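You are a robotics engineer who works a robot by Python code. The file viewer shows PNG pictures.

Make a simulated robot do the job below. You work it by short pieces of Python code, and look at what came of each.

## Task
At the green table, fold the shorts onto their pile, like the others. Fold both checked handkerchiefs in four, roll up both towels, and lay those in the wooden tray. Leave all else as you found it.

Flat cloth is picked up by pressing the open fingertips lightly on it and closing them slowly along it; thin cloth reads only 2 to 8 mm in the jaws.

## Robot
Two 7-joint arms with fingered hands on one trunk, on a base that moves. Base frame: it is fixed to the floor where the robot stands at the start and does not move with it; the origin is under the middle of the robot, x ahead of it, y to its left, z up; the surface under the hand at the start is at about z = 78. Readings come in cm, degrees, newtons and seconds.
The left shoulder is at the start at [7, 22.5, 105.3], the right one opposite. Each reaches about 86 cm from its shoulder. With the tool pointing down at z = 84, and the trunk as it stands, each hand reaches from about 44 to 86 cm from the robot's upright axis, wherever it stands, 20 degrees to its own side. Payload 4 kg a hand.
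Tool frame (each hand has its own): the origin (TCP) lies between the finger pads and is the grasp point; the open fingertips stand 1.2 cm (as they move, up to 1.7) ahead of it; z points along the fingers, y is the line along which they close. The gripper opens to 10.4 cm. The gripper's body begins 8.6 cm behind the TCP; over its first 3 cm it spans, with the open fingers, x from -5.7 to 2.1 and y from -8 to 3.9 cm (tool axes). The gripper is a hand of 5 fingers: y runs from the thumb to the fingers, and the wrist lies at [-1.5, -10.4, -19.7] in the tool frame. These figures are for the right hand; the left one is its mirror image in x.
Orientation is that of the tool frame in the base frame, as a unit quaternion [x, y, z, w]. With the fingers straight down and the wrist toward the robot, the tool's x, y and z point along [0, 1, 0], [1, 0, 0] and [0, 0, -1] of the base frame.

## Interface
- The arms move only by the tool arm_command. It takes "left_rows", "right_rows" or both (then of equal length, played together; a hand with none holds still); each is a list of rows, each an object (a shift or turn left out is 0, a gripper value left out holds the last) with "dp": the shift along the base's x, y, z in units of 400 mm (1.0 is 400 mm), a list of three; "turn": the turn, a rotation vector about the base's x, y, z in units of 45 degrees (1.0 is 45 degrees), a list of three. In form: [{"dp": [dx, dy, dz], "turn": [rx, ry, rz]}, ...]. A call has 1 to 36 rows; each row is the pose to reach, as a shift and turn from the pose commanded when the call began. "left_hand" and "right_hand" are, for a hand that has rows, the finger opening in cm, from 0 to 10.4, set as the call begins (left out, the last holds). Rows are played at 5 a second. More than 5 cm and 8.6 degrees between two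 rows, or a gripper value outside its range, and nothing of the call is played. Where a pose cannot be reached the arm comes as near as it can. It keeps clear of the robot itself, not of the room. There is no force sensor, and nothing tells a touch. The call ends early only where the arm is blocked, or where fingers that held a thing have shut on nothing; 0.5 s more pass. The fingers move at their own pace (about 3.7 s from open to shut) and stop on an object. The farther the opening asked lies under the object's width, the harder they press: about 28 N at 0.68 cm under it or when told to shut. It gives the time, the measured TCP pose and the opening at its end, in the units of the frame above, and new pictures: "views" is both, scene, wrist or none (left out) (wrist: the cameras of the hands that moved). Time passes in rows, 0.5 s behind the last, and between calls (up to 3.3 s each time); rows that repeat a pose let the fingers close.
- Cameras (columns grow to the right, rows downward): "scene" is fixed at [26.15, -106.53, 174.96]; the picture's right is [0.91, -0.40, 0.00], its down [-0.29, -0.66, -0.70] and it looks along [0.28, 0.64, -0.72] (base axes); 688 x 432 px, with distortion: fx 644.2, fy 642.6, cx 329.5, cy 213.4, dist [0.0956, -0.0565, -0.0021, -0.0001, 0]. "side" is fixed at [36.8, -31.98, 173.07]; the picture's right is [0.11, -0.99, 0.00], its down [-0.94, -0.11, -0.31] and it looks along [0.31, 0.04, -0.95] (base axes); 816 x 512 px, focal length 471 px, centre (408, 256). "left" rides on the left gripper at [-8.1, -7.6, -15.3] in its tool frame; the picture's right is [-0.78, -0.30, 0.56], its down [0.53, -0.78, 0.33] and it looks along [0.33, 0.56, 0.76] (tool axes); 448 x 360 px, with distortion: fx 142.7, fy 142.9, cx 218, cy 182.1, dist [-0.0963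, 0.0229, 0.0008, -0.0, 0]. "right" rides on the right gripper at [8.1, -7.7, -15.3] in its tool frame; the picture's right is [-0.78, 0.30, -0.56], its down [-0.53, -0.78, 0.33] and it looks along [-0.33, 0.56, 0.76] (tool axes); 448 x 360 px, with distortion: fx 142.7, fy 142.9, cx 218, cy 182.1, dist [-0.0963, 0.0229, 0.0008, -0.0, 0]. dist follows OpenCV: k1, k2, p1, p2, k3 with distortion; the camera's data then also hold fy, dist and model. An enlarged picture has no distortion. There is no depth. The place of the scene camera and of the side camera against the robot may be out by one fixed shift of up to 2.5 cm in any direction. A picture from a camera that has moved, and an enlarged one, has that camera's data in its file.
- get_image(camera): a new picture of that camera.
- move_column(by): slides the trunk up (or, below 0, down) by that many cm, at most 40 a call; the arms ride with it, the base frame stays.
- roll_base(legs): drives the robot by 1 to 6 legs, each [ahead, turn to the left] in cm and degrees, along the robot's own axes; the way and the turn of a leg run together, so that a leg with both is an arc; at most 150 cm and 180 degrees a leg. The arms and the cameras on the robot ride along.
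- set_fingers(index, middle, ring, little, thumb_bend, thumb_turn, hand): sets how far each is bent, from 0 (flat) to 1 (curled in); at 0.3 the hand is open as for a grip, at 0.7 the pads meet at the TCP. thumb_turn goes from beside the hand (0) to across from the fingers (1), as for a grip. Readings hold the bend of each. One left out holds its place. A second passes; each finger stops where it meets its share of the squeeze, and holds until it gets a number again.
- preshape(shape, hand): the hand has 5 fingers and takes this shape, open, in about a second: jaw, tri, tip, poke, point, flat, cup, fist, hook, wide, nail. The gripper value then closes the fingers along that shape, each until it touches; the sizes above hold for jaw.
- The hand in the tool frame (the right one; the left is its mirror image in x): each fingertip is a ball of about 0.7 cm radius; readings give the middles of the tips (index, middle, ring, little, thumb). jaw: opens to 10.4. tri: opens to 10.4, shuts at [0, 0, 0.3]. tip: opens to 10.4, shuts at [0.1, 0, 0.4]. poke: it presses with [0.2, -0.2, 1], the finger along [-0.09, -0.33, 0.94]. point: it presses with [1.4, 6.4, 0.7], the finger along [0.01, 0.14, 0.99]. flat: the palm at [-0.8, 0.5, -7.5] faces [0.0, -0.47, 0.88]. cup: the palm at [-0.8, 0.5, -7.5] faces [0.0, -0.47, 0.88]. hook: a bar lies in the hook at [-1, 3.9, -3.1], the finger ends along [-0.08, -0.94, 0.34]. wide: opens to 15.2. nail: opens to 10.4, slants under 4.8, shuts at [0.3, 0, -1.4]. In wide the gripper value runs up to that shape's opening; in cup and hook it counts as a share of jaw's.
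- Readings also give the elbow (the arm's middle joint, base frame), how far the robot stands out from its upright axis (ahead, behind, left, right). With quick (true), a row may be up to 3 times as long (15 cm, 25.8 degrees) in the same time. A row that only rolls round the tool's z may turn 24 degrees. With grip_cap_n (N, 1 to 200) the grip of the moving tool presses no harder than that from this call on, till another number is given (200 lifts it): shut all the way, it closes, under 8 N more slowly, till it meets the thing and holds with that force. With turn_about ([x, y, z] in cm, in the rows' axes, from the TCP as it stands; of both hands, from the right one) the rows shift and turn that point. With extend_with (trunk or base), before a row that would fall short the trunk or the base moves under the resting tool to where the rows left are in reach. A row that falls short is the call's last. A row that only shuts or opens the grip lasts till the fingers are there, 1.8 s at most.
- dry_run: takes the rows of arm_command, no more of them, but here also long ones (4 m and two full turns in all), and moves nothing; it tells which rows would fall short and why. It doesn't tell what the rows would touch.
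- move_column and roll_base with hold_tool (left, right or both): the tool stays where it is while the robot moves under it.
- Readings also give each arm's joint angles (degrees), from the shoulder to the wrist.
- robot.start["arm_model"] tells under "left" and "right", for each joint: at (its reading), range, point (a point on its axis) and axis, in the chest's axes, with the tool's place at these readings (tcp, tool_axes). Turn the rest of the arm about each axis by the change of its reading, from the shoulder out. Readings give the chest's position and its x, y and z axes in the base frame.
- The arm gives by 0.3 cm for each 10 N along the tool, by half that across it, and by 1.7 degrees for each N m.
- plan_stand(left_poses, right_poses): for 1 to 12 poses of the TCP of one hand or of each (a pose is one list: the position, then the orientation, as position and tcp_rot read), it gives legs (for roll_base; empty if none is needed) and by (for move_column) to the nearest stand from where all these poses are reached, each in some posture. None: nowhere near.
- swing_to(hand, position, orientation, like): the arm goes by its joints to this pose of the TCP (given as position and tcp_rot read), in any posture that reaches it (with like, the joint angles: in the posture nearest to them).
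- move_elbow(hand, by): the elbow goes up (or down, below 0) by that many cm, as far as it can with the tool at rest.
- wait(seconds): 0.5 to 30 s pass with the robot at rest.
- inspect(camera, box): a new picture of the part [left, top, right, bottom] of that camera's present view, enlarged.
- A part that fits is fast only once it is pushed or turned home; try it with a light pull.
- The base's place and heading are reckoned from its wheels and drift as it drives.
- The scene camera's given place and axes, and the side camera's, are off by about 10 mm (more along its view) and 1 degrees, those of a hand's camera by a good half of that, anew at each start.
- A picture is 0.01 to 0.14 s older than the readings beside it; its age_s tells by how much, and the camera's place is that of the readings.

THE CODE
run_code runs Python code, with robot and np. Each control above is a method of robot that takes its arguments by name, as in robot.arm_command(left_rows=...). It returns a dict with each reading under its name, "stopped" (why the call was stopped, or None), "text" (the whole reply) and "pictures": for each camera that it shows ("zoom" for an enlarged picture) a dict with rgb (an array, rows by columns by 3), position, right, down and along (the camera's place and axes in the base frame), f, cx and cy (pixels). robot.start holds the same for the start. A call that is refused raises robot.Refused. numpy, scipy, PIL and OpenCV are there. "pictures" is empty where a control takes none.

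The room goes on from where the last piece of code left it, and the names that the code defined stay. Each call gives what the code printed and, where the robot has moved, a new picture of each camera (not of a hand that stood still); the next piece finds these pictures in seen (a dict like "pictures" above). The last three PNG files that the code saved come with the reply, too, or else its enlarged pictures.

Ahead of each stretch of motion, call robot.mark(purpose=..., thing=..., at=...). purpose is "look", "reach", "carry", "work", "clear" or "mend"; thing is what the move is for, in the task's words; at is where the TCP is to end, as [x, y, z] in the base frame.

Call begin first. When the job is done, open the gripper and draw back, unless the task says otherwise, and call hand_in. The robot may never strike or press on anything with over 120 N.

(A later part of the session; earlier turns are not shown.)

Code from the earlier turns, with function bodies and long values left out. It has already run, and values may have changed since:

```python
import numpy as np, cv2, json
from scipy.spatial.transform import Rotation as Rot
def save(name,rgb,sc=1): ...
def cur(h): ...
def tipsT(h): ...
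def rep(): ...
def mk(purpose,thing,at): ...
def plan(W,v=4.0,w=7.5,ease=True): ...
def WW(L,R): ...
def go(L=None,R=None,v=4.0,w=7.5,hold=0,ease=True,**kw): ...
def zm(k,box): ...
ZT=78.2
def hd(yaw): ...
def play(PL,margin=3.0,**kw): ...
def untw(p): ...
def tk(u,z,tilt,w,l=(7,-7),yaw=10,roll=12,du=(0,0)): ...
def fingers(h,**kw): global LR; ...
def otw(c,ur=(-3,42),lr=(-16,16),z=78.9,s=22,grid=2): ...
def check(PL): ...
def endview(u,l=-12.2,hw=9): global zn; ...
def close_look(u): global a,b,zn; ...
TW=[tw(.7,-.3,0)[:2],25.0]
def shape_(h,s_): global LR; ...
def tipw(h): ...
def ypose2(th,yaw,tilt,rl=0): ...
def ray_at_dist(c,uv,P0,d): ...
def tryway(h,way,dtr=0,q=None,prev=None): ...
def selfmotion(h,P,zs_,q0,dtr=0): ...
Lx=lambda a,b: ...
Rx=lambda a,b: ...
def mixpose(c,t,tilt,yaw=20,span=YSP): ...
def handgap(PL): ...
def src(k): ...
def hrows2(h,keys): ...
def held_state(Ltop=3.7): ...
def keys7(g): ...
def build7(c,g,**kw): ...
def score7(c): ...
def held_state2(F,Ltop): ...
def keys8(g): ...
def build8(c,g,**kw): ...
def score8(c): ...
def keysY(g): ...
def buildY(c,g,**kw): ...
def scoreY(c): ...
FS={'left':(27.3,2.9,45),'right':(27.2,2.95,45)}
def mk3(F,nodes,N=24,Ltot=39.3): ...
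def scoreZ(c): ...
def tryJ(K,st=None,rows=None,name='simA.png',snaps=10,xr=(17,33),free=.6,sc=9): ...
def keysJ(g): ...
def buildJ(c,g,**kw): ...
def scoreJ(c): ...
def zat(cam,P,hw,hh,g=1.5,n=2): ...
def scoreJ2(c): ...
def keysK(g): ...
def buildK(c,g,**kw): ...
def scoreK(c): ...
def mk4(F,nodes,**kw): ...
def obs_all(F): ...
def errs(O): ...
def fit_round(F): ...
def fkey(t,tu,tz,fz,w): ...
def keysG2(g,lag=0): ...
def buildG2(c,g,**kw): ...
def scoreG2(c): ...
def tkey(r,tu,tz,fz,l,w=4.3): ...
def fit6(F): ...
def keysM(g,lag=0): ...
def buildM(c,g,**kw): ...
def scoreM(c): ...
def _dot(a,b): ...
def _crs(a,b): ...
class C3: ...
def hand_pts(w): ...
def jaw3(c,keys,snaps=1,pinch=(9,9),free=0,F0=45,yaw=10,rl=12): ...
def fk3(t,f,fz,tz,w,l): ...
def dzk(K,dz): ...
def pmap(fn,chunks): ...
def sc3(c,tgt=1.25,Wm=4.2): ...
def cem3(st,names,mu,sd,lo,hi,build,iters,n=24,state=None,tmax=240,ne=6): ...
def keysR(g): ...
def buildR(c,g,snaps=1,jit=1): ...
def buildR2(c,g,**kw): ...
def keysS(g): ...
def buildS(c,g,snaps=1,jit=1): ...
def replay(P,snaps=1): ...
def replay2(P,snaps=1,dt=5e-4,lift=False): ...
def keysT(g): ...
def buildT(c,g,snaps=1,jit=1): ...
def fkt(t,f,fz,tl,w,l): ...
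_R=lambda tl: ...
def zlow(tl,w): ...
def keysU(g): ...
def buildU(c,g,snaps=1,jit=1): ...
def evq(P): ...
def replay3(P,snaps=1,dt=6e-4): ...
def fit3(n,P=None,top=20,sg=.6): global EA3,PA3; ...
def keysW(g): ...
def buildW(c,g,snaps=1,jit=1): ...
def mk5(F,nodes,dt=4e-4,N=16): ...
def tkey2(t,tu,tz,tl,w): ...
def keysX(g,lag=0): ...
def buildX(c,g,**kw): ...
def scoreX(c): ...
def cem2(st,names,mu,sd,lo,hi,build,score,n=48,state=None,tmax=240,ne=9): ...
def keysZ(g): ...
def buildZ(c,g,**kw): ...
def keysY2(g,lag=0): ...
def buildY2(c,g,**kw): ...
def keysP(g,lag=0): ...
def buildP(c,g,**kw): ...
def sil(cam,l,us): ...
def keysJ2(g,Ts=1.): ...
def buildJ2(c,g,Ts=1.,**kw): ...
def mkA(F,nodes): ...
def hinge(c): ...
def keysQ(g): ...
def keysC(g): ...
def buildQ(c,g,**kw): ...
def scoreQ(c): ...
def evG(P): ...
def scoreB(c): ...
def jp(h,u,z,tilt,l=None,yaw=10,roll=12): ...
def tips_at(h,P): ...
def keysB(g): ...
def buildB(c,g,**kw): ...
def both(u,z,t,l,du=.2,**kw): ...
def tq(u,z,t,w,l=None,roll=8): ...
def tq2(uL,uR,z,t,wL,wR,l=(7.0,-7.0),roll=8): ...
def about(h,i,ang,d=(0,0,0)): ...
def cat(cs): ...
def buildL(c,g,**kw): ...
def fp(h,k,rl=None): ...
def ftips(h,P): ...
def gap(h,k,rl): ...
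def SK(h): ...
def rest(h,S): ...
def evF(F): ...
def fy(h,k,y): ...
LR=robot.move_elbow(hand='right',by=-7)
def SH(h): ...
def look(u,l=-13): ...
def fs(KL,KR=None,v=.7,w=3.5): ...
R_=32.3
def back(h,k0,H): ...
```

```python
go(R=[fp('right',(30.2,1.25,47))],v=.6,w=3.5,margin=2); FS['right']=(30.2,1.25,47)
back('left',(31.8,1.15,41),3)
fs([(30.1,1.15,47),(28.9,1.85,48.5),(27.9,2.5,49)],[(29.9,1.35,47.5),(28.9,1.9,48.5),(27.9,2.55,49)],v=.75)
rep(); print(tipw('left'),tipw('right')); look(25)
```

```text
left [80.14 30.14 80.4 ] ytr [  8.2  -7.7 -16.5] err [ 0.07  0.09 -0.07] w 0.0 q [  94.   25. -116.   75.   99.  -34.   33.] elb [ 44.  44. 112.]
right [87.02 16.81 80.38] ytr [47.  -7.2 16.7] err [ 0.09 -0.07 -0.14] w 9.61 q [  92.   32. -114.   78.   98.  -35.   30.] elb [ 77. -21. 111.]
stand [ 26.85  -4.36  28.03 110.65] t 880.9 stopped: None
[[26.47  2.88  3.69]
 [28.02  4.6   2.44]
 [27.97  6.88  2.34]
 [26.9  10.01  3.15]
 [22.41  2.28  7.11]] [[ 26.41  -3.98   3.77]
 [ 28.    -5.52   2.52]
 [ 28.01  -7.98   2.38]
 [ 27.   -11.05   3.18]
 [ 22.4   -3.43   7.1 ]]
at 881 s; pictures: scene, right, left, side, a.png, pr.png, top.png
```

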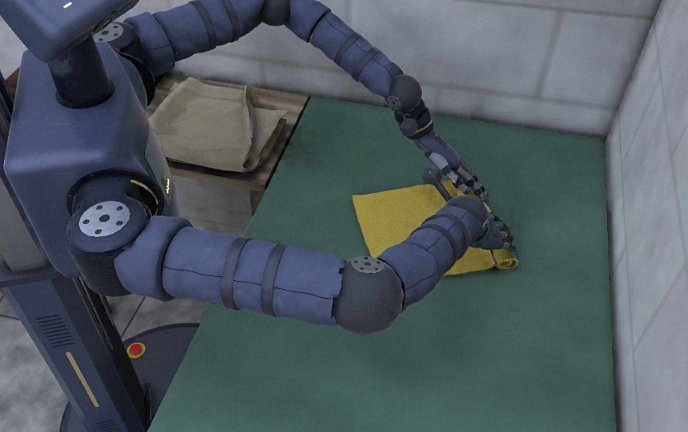

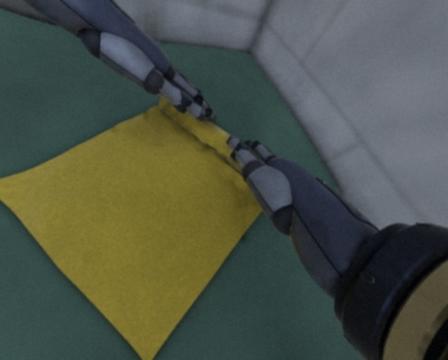

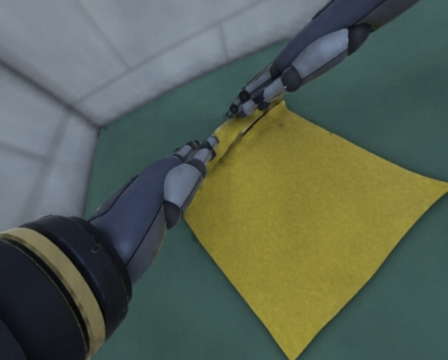

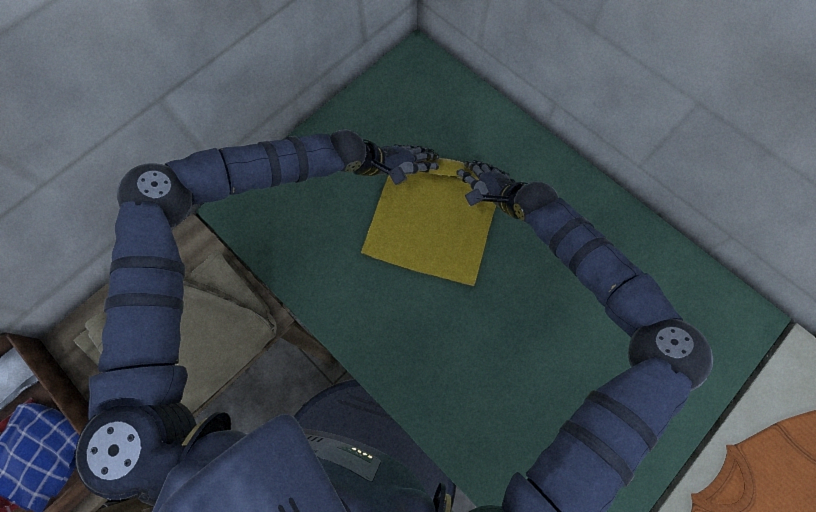

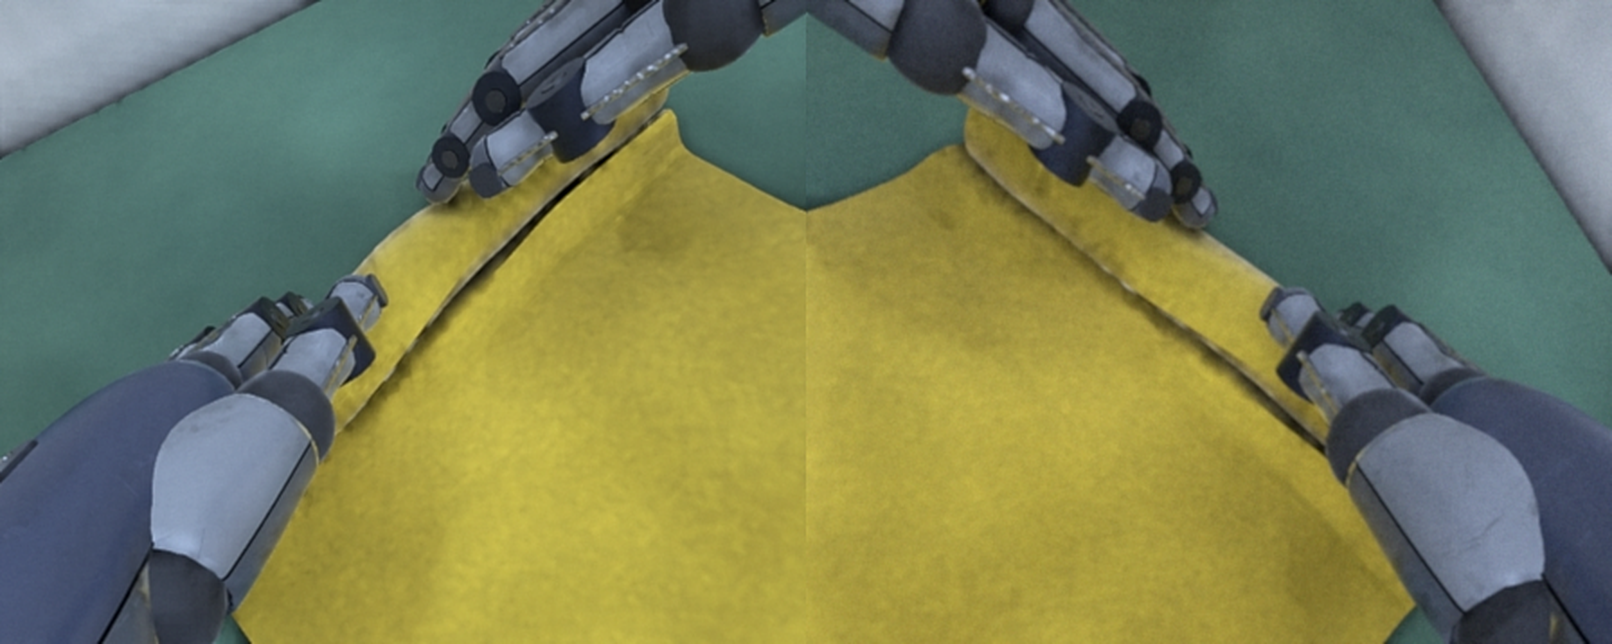

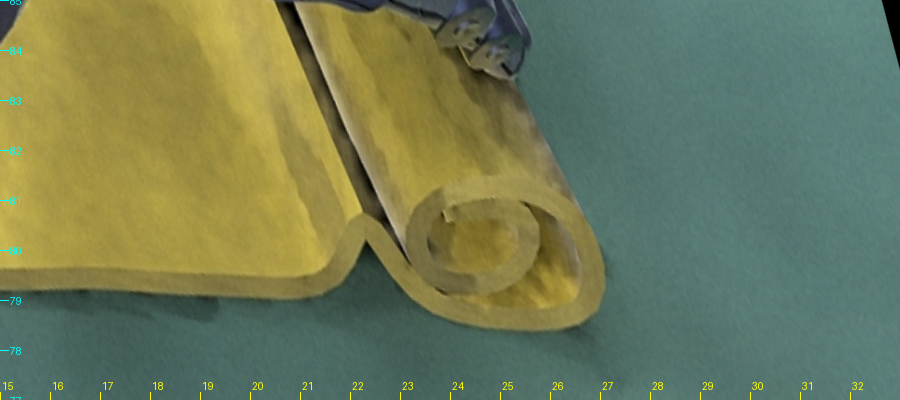

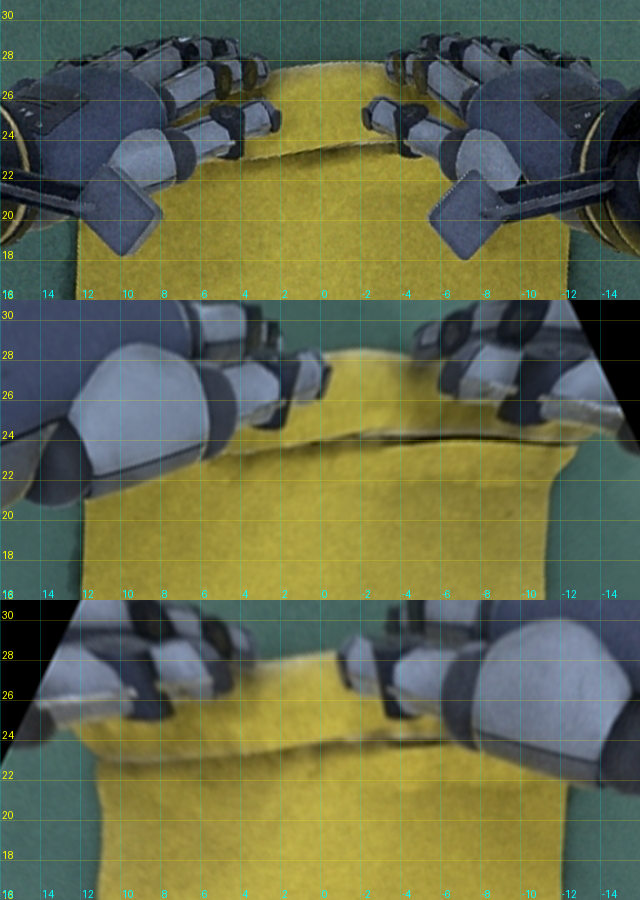

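```python
fs([(26.9,2.85,46),(26.0,2.95,44)],[(26.9,2.95,46),(25.9,3.1,44)],v=.55)
rep(); print(tipw('left'),tipw('right')); look(24)
```

```text
left [78.5  29.29 79.87] ytr [  7.1  -3.  -14.9] err [ 0.06  0.08 -0.14] w 0.0 q [  97.   27. -122.   85.   84.  -27.   49.] elb [ 43.  45. 113.]
right [85.24 15.97 80.01] ytr [48.1 -2.7 15.1] err [ 0.04 -0.02 -0.15] w 9.61 q [  96.   34. -120.   88.   84.  -28.   45.] elb [ 77. -23. 113.]
stand [ 26.83  -4.33  28.03 110.74] t 882.4 stopped: None
[[24.48  2.91  3.9 ]
 [26.12  4.63  2.78]
 [26.07  6.91  2.68]
 [24.93 10.04  3.39]
 [20.15  2.3   6.97]] [[ 24.31  -3.93   4.11]
 [ 25.98  -5.48   3.  ]
 [ 26.    -7.94   2.86]
 [ 24.92 -11.     3.58]
 [ 20.03  -3.37   7.11]]
at 882 s; pictures: scene, right, left, side, a.png, pr.png, top.png
```

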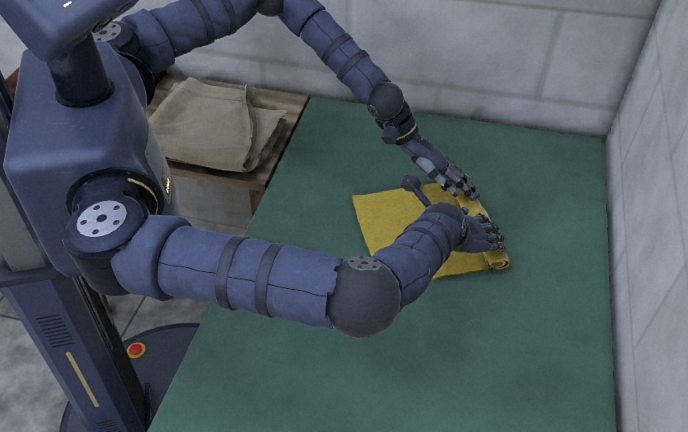

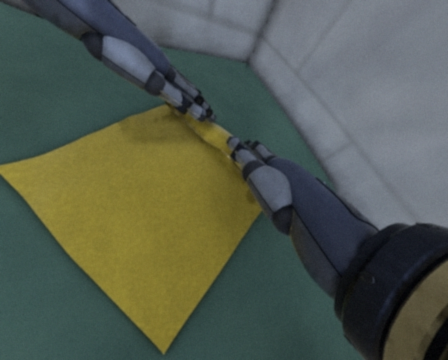

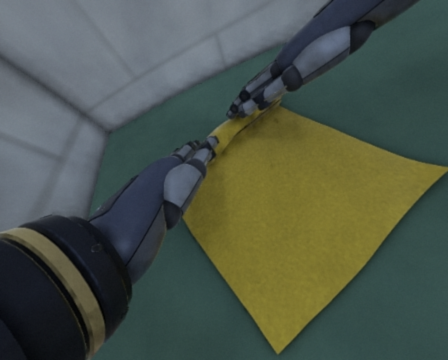

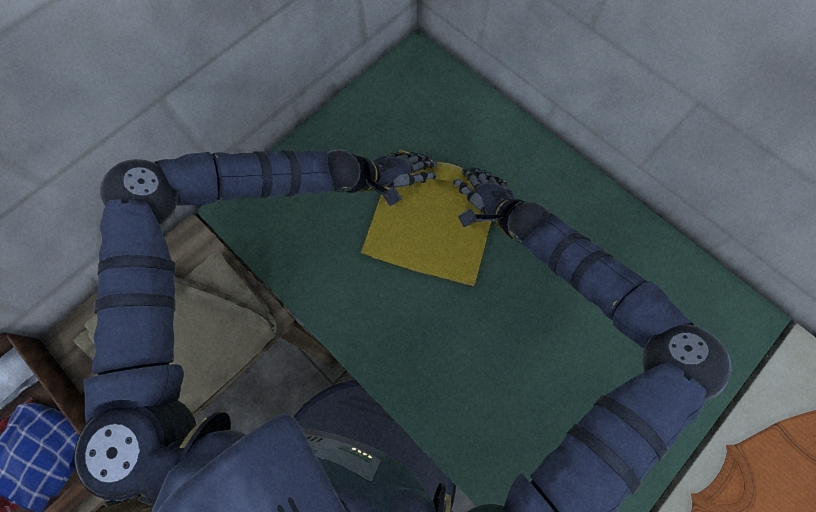

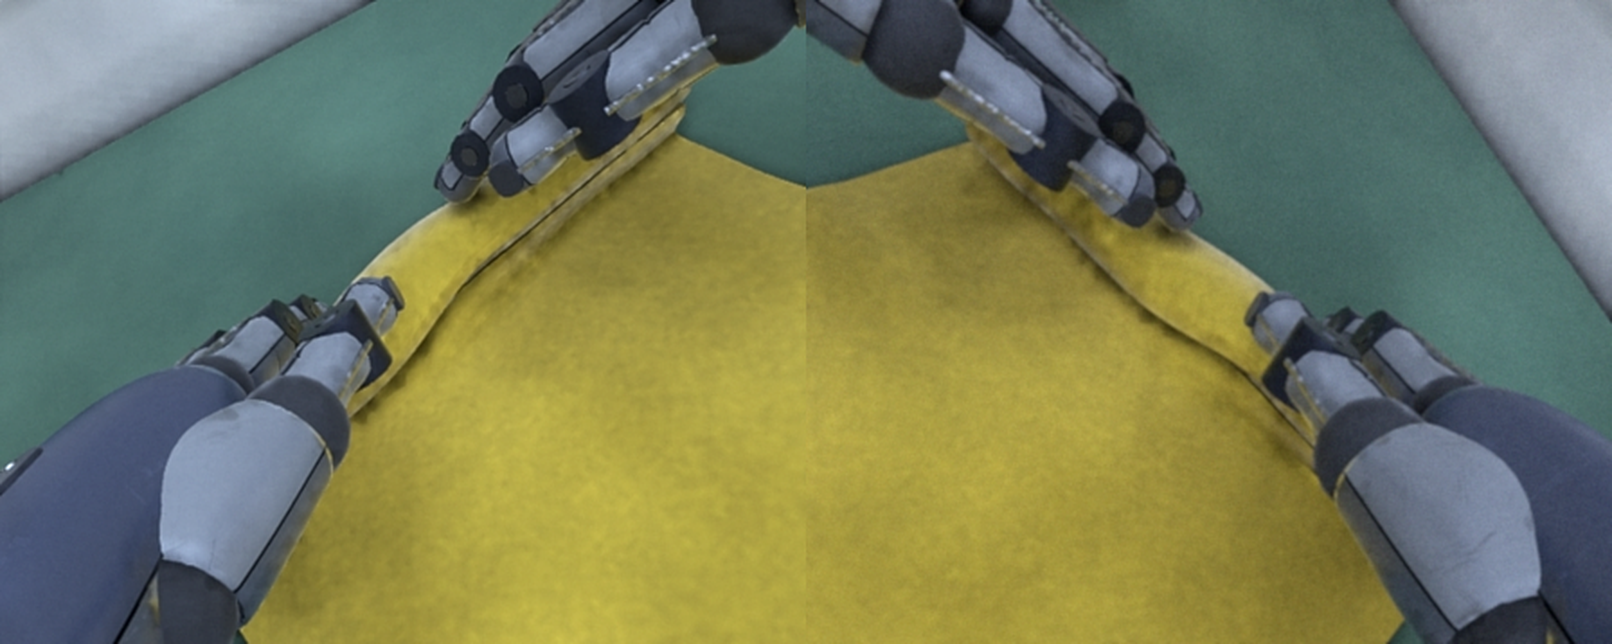

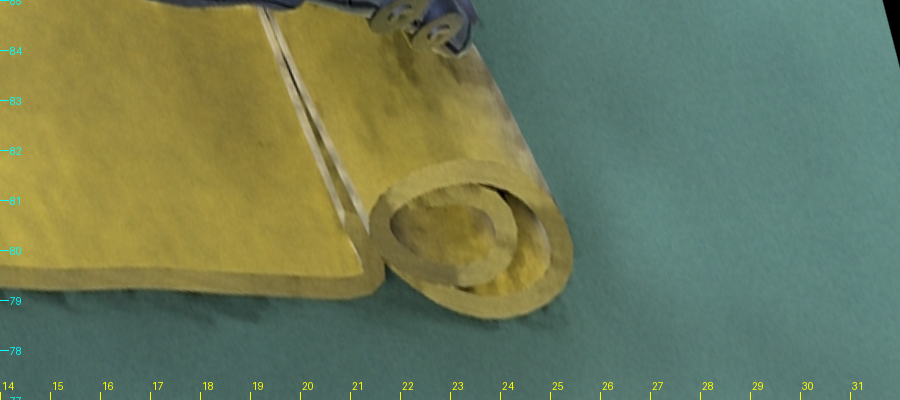

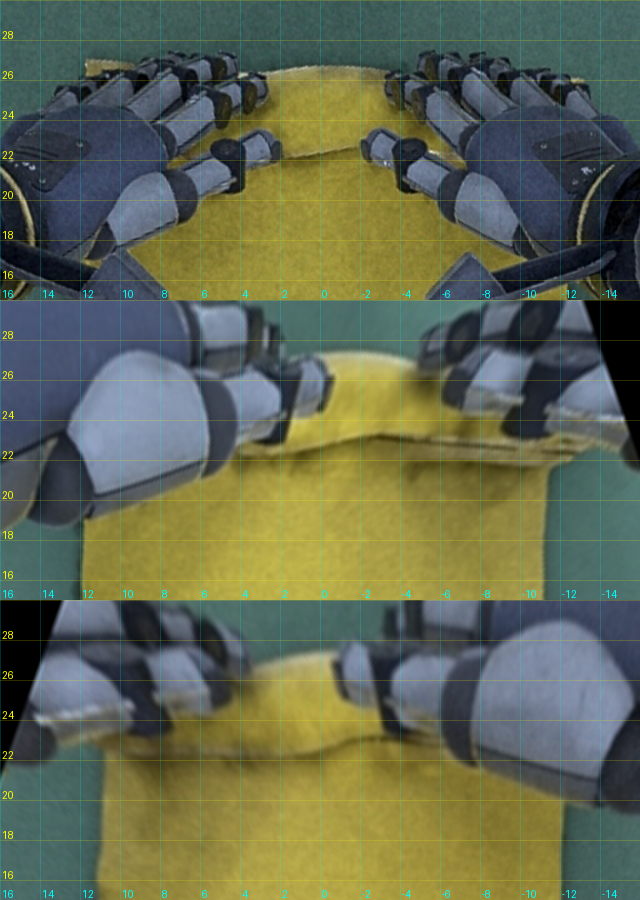

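```python
print(LR['right_bend'],LR['left_bend']); p,R=cur('right'); print(untw(p)-[0,0,ZT])
def thumb_at(P,b,h='right'): return (untw(P[0]+P[1]@np.array([(.7*(b-.45)/.2 if b>.45 else 0)*.7*(1 if h=='right' else -1),-6+13*(b-.3),.33]))-[0,0,ZT]).round(2)
for s in (44,42,41,40):
    P=fp('right',(25.9,3.05,s)); print(s,[thumb_at(P,b).tolist() for b in (.72,.6,.48)])
```

```text
[0.0, 0.0, 0.0, 0.0, 0.7, 0.0] [0.0, 0.0, 0.0, 0.0, 0.7, 0.0]
[15.43 -7.92  1.96]
44 [[14.66, -7.45, 1.78], [13.31, -8.28, 1.78], [11.95, -9.11, 1.77]]
42 [[14.71, -7.45, 1.39], [13.36, -8.28, 1.34], [12.01, -9.11, 1.28]]
41 [[14.74, -7.45, 1.2], [13.39, -8.28, 1.12], [12.04, -9.11, 1.04]]
40 [[14.77, -7.45, 1.0], [13.43, -8.28, 0.9], [12.08, -9.11, 0.8]]
at 882 s; pictures: none, as the robot has not moved
```

```python
mk('mend','smooth the yellow towel',cur('right')[0])
fingers('right',thumb_bend=.72,thumb_turn=1.0)
print(tipw('right'),LR['right_bend'])
def about(h,i,ang,d=(0,0,0),yw=0):
    "tilt about tip i by ang degrees (hand's pitch up), turn about the upright by yw, then shift by towel-frame d"
    p,R=cur(h); q=tipsT(h)[i]; Q=Rot.from_rotvec([0,0,np.radians(yw)]).as_matrix()@Rot.from_rotvec(-hd(TW[1]+90)*np.radians(ang)).as_matrix()
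    return (q+Q@(p-q)+d[0]*hd(TW[1])+d[1]*hd(TW[1]+90)+[0,0,d[2]],Q@R)
aR=min(np.arange(0,8,.1),key=lambda a:abs(tips_at('right',about('right',2,a))[4,2]-1.02)); print(aR,tips_at('right',about('right',2,aR)).tolist(),tips_at('right',about('right',2,aR,yw=-4)).tolist())
```

```text
[[ 24.33  -3.92   4.11]
 [ 26.    -5.47   2.99]
 [ 26.02  -7.92   2.85]
 [ 24.94 -10.99   3.57]
 [ 15.13  -1.38   7.37]] [0.0, 0.0, 0.0, 0.0, 0.86, 0.22]
7.9 [[24.17, -3.92, 3.86], [25.98, -5.47, 2.99], [26.02, -7.92, 2.85], [24.85, -10.99, 3.41], [14.61, -1.38, 5.83]] [[24.45, -3.8, 3.86], [26.15, -5.47, 2.99], [26.02, -7.92, 2.85], [24.64, -10.9, 3.41], [15.1, -0.6, 5.83]]
at 884 s; pictures: scene, right, side
```

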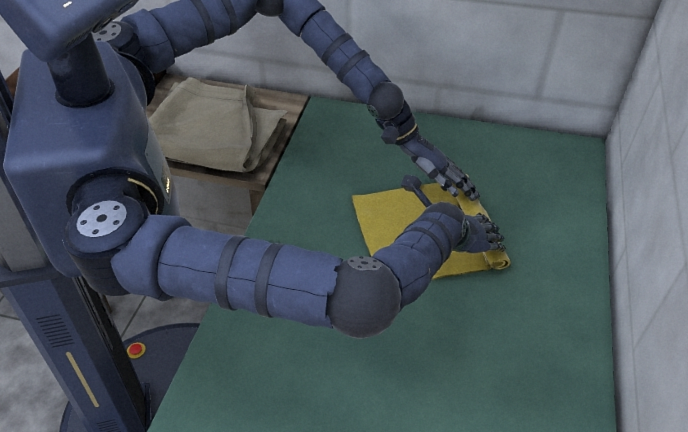

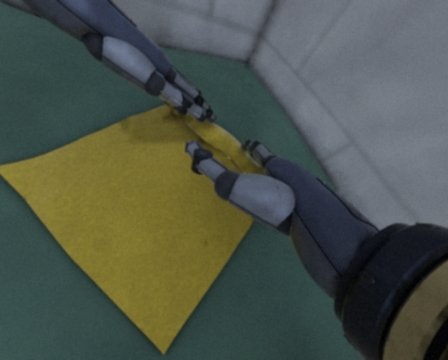

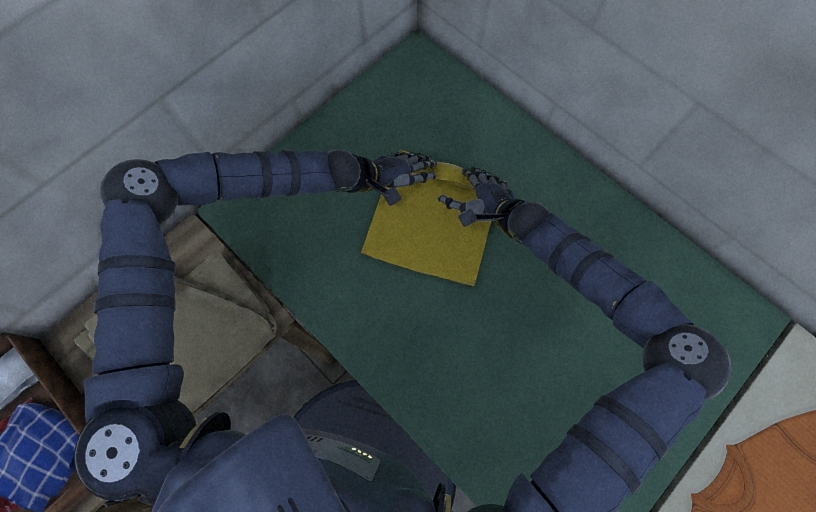

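```python
LR=robot.wait(seconds=2.0); print(tipw('right'),LR['right_bend'])
aR=min(np.arange(0,8,.1),key=lambda a:abs(tips_at('right',about('right',2,a))[4,2]-1.02)); print(aR,tips_at('right',about('right',2,aR)).tolist())
```

```text
[[ 24.33  -3.93   4.12]
 [ 26.01  -5.48   3.  ]
 [ 26.02  -7.93   2.86]
 [ 24.94 -11.     3.58]
 [ 12.77  -2.27   5.53]] [0.0, 0.0, 0.0, 0.0, 0.76, 0.27]
7.9 [[24.17, -3.93, 3.87], [25.99, -5.48, 3.0], [26.02, -7.93, 2.86], [24.86, -11.0, 3.42], [12.53, -2.27, 3.68]]
at 886 s; pictures: scene, right, side
```

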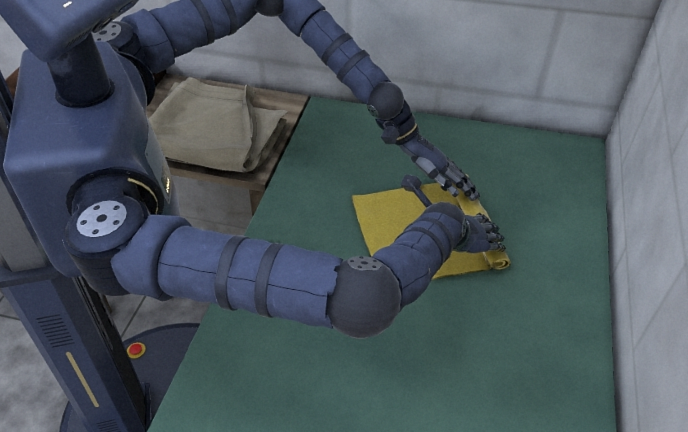

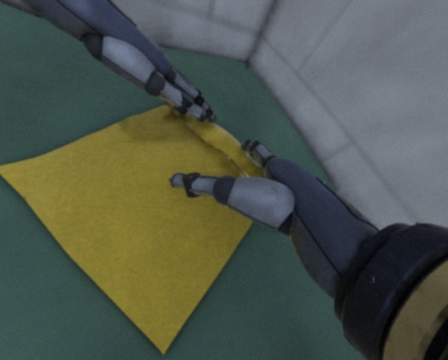

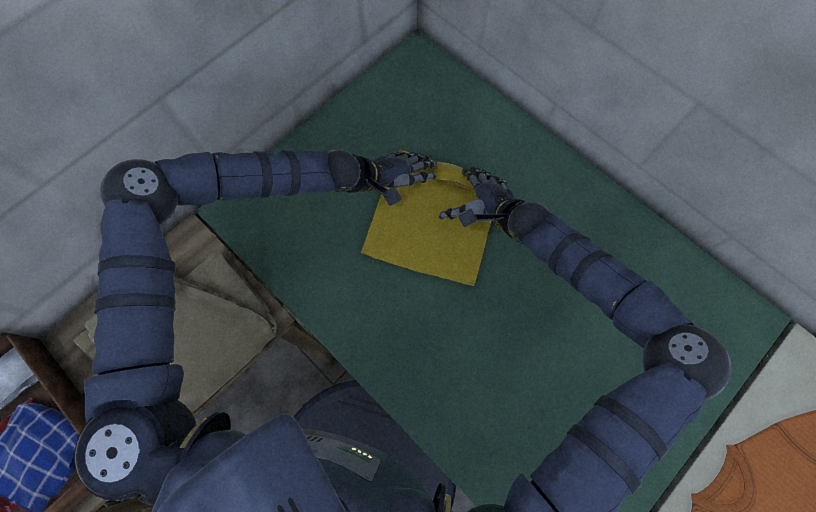

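```python
LR=robot.wait(seconds=1.0); print(tipw('right')[4],LR['right_bend'])
fingers('right',thumb_bend=.72,thumb_turn=1.0); print(tipw('right')[4],LR['right_bend']); print(LR['text'][:1500])
```

```text
[12.77 -2.27  5.53] [0.0, 0.0, 0.0, 0.0, 0.76, 0.27]
[12.94 -2.4   5.44] [0.0, 0.0, 0.0, 0.0, 0.77, 0.27]
clock: 887.6
left_position: [78.64, -27.25, 79.88]
left_tcp_rot: [0.868, 0.478, -0.126, 0.04]
left_gripper_width: 0.0
left_shape: flat
left_bend: [0.0, 0.0, 0.0, 0.0, 0.7, 0.0]
left_fingertips: [[-1.27, 9.6, -2.48], [1.13, 10.56, -2.01], [3.2, 9.7, -2.41], [5.47, 7.47, -3.64], [-4.07, 5.63, -4.71]]
left_joint angles: [96.8, 27.0, -122.0, 84.8, 83.9, -26.8, 49.1]
left_elbow: [60.6, 7.4, 113.3]
right_position: [75.51, -41.82, 80.03]
right_tcp_rot: [0.641, 0.756, 0.067, -0.116]
right_gripper_width: 10.15
right_shape: fingers
right_bend: [0.0, 0.0, 0.0, 0.0, 0.77, 0.27]
right_fingertips: [[1.23, 9.59, -2.51], [-1.03, 10.64, -2.02], [-3.29, 9.77, -2.44], [-5.51, 7.62, -3.68], [6.82, -0.52, -1.87]]
right_joint angles: [95.8, 33.8, -119.8, 87.5, 83.9, -27.7, 44.7]
right_elbow: [44.5, -66.3, 112.6]
trunk travel left (down, up): [-60.2, 33.8]
robot x, y, heading: [17.63, -20.74, -11.0]
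stands out: [73.0, 27.0, 44.0, 47.0]
chest position: [17.33, -20.82, 110.74]
chest axes: [[0.9816, -0.191, -0.0002], [0.191, 0.9816, 0.0], [0.0002, -0.0001, 1.0]]
at 888 s; pictures: scene, side
```

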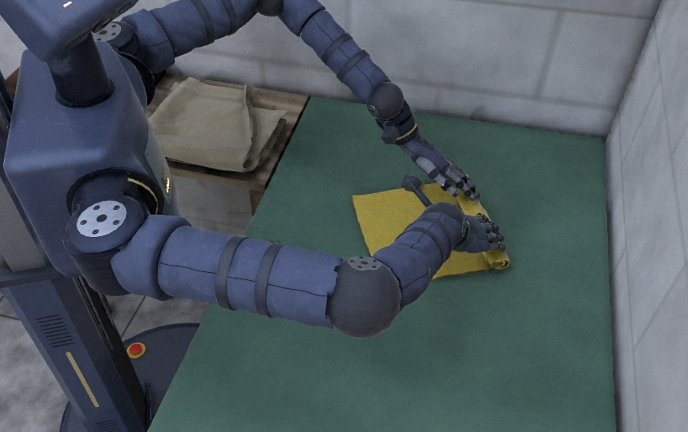

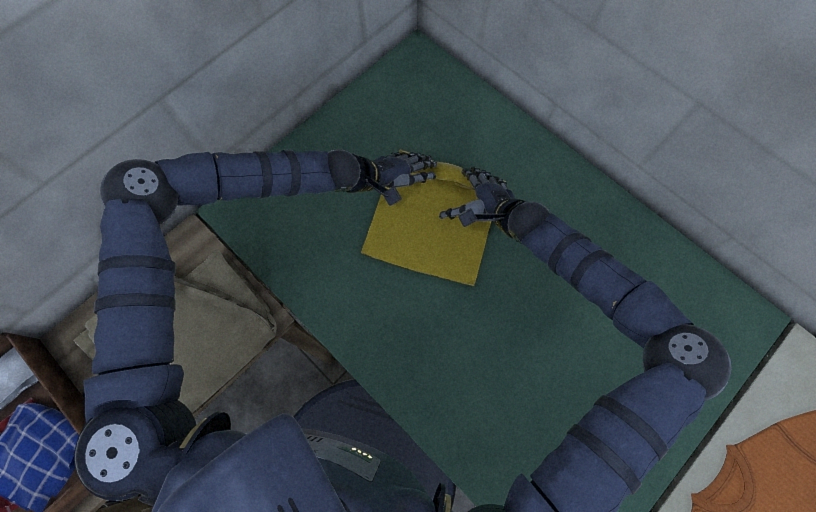

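```python
fingers('right',thumb_bend=.45,thumb_turn=1.0); print(tipw('right')[4],LR['right_bend'],LR['right_fingertips'][4])
LR=robot.wait(seconds=1.5); print(tipw('right')[4],LR['right_bend'],LR['right_fingertips'][4])
```

```text
[ 9.98 -3.14  6.  ] [0.0, 0.0, 0.0, 0.0, 0.38, 0.31] [7.3, -3.57, -2.17]
[ 9.97 -4.16  4.75] [0.0, 0.0, 0.0, 0.0, 0.39, 0.42] [6.06, -3.89, -1.2]
at 890 s; pictures: scene, right, side
```

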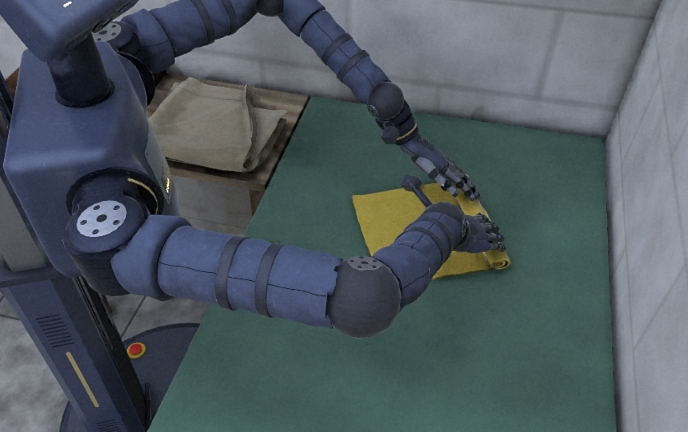

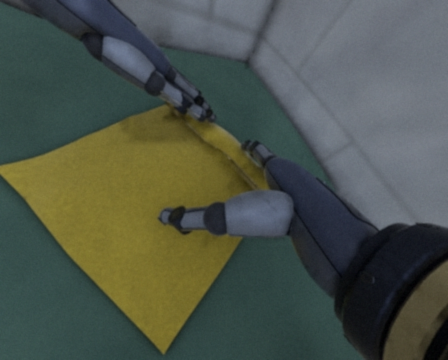

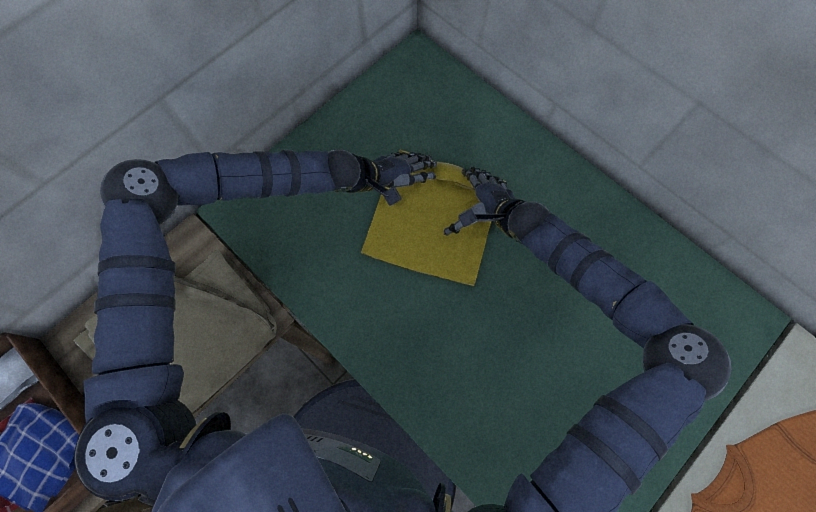

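```python
go(R=[fp('right',(26.6,3.9,43)),fp('right',(28.6,7.4,41))],v=[1,1.8],w=4,margin=2)
shape_('right','jaw'); print(tipw('right'),LR['right_bend'])
rep(); look(24)
```

```text
[[ 23.57  -5.16   5.54]
 [ 24.15  -6.66   4.87]
 [ 25.1   -8.15   5.01]
 [ 25.6  -10.31   6.46]
 [ 12.76 -10.13   5.28]] [0.29, 0.3, 0.27, 0.26, 0.31, 0.98]
left [78.52 29.27 79.88] ytr [  7.1  -3.  -14.9] err [ 0.08  0.07 -0.13] w 0.0 q [  97.   27. -122.   85.   84.  -27.   49.] elb [ 43.  45. 113.]
right [87.72 17.23 83.73] ytr [48.9  0.2 14.2] err [ 0.05 -0.04 -0.18] w 10.3 q [  98.   34. -117.   84.   88.  -30.   40.] elb [ 76. -22. 114.]
stand [ 26.84  -4.34  28.03 110.74] t 892.8 stopped: None
at 893 s; pictures: scene, right, side, a.png, pr.png, top.png
```

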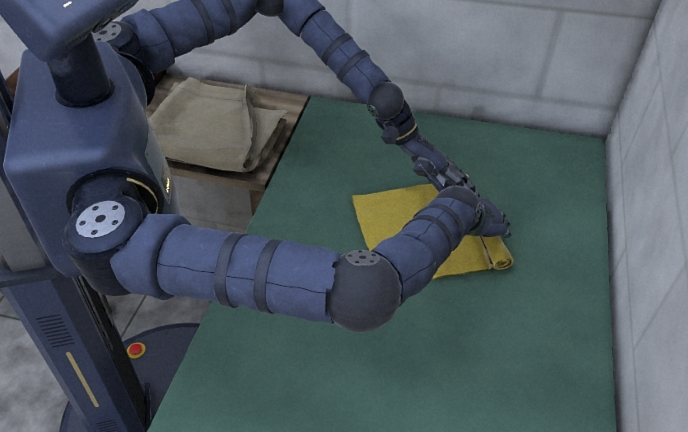

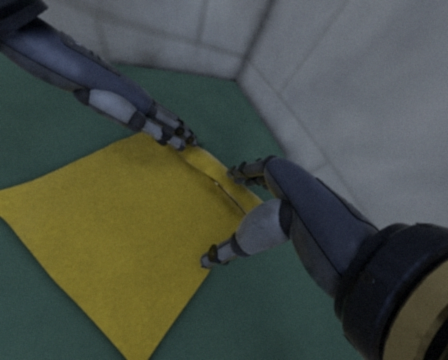

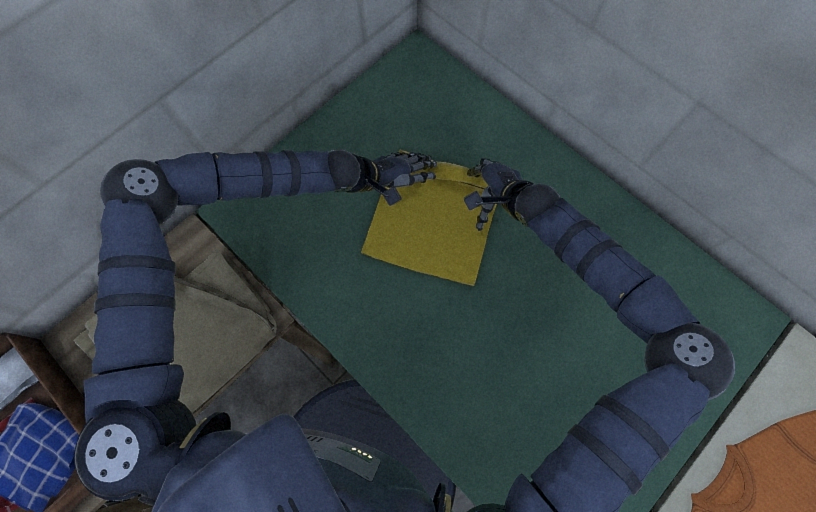

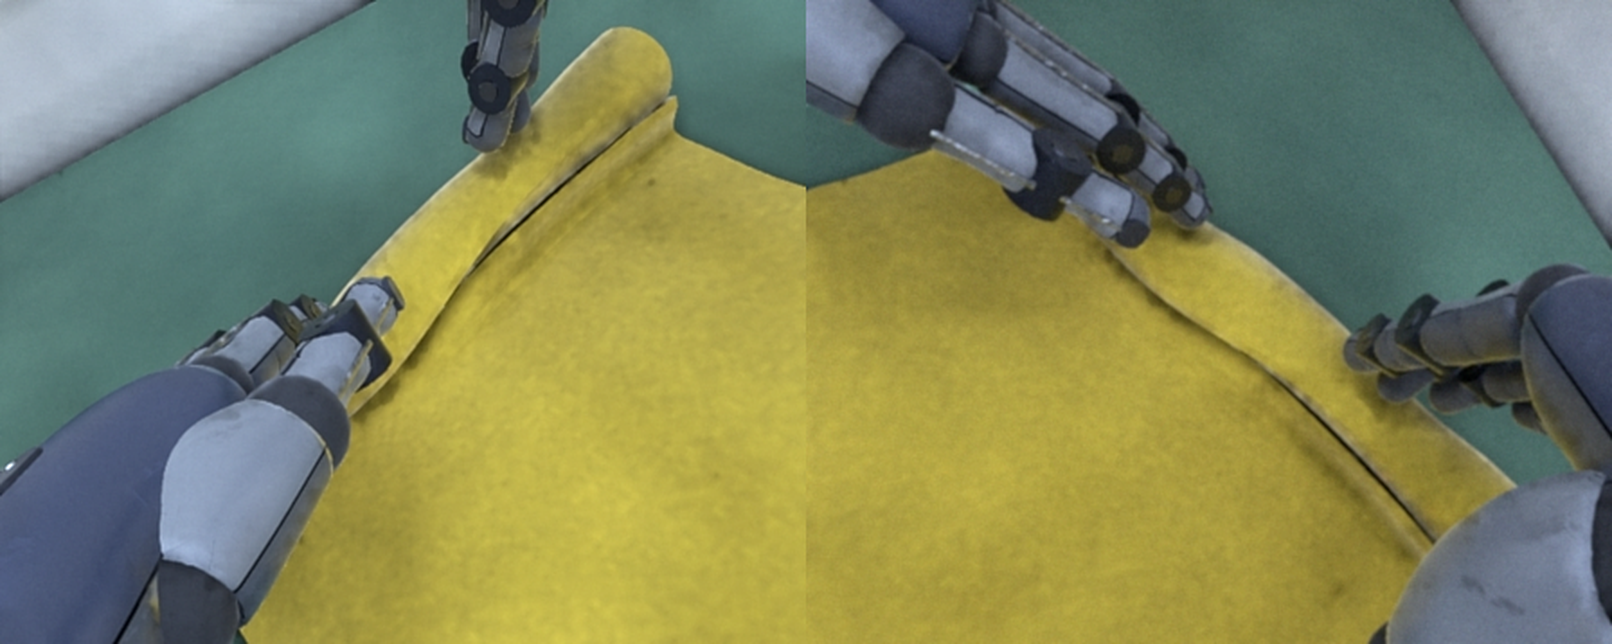

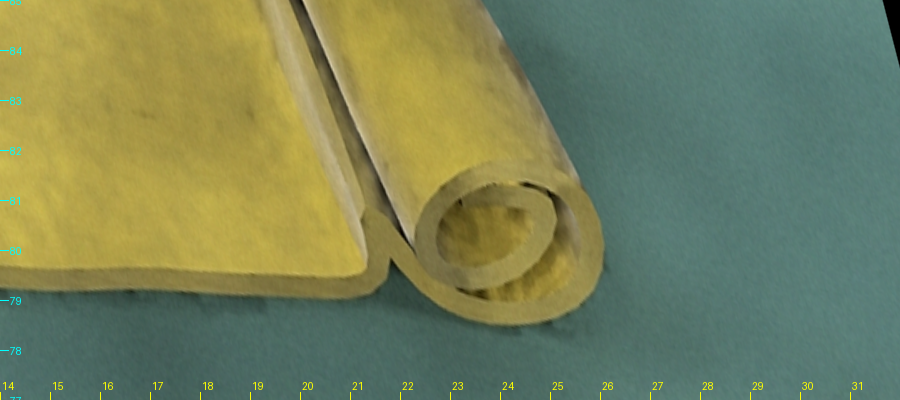

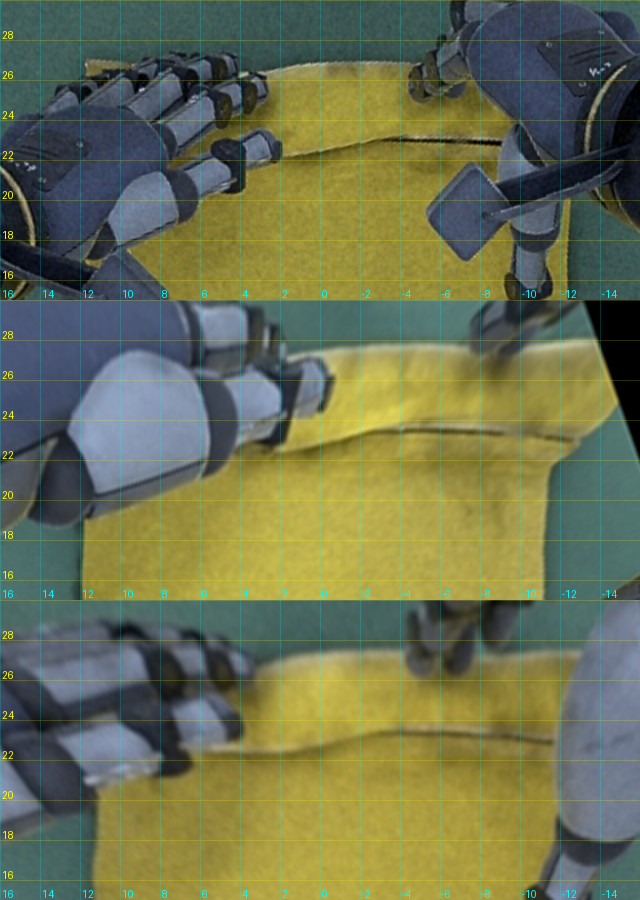

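```python
def tr(u,z,t,w,l=-8.4): return tk(u,z,t,w,l=(0,l),yaw=4,roll=7)[1]
Rk=[tr(19.4,3.3,18,4.3),tr(19.9,1.9,21,4.3),tr(19.9,1.0,22,4.3)]
PLn=plan(WW(None,Rk),[.55,.5,.35],3.5,True); print(len(PLn['right'])); check(PLn)
mk('mend','smooth the yellow towel',Rk[-1][0])
play(PLn,rh=4.3,margin=2); print(tipw('right')); close_look(22); endview(22,l=-13)
```

```text
15
right step 0.6 cm 3.3 deg [  84.   32. -110.   91.   14.  -48.  104.] [ 76. -21. 107.] (np.float64(11.3), 'wrist/green', 14)
[[ 25.33  -7.82   3.12]
 [ 25.43  -9.4    3.08]
 [ 25.44 -11.18   3.17]
 [ 25.28 -12.9    4.17]
 [ 20.01  -8.46   0.99]]
at 896 s; pictures: scene, right, side, a.png, pr.png
```

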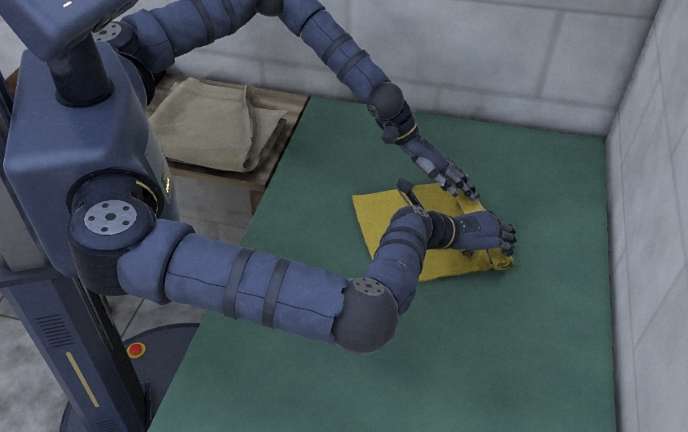

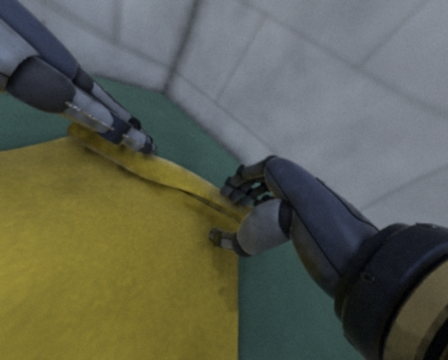

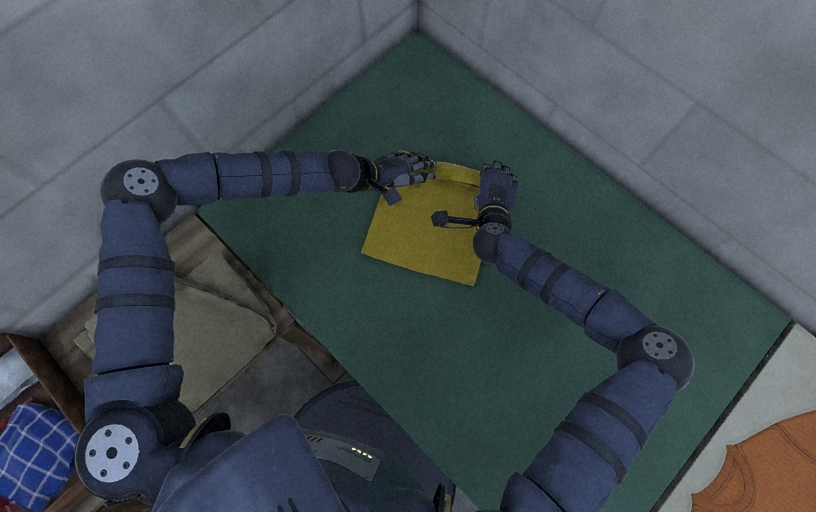

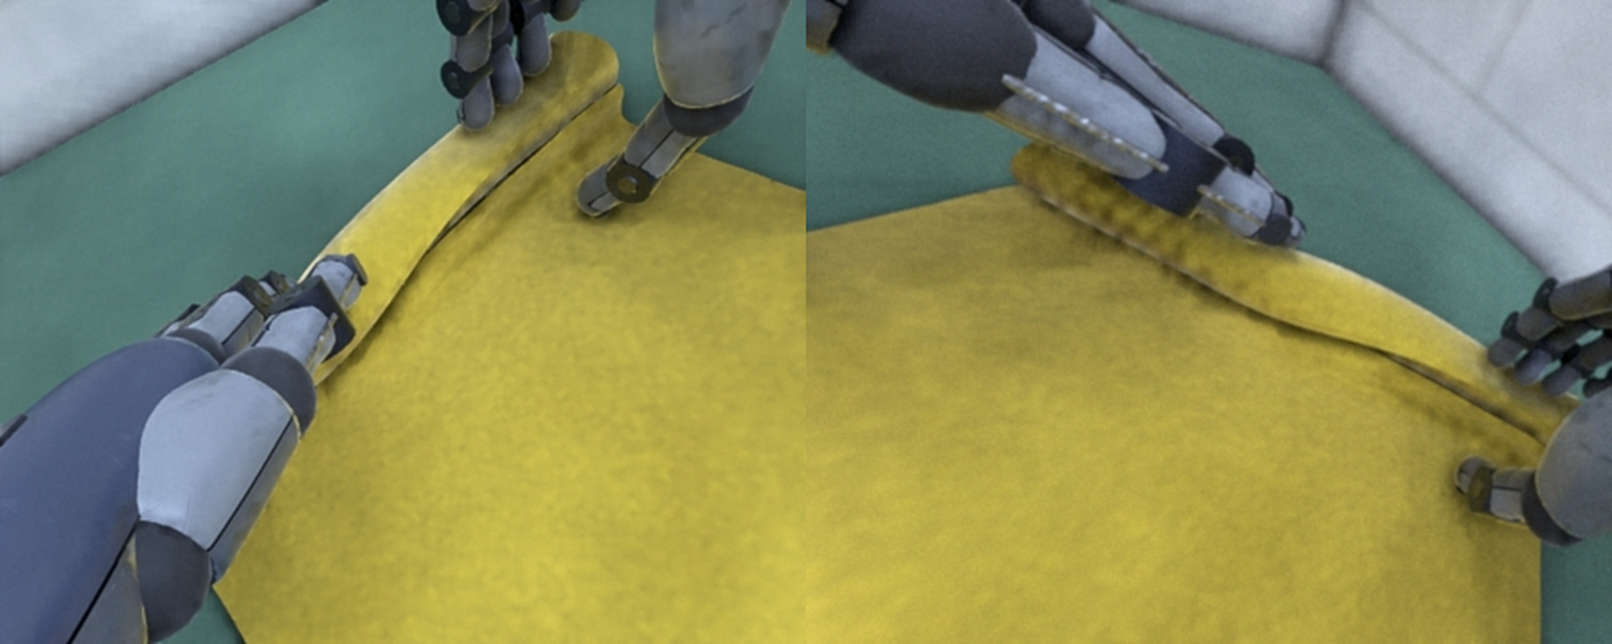

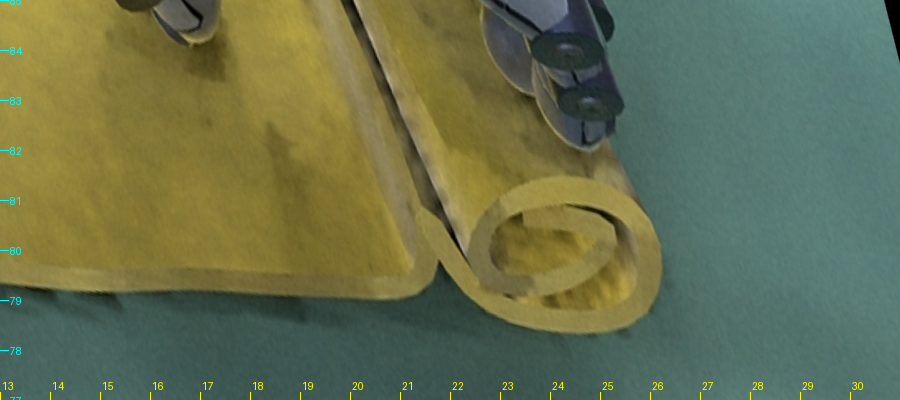

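```python
rows=[]
for a in (.2,.44,.68,.92,1,1):
    w=4.3+2.35*a; dz=2.17; t=np.degrees(np.arcsin(dz/(w+1.5))); rows.append(tr(19.9+5.378-(w+1.5)*np.cos(np.radians(t)),1.0-.08*min(1,3*a),t,w,l=-8.4+.1*a))
PLn={'right':rows}; check(PLn); play(PLn,rh=6.65,margin=2)
print(tipw('right')); close_look(22); endview(21,l=-13); zs=zm('side',[345,135,555,335]); save('b.png',otw(zs,ur=(-4,30),z=78.7,s=18),1)
```

```text
right step 0.3 cm 1.8 deg [  88.   31. -112.   91.   26.  -46.   98.] [ 77. -21. 109.] (np.float64(11.8), 'wrist/green', 0)
[[ 25.23  -7.45   3.09]
 [ 25.45  -9.1    2.9 ]
 [ 25.47 -10.87   3.09]
 [ 25.13 -12.37   4.05]
 [ 17.68  -8.31   0.93]]
at 898 s; pictures: scene, right, side, a.png, pr.png, b.png
```

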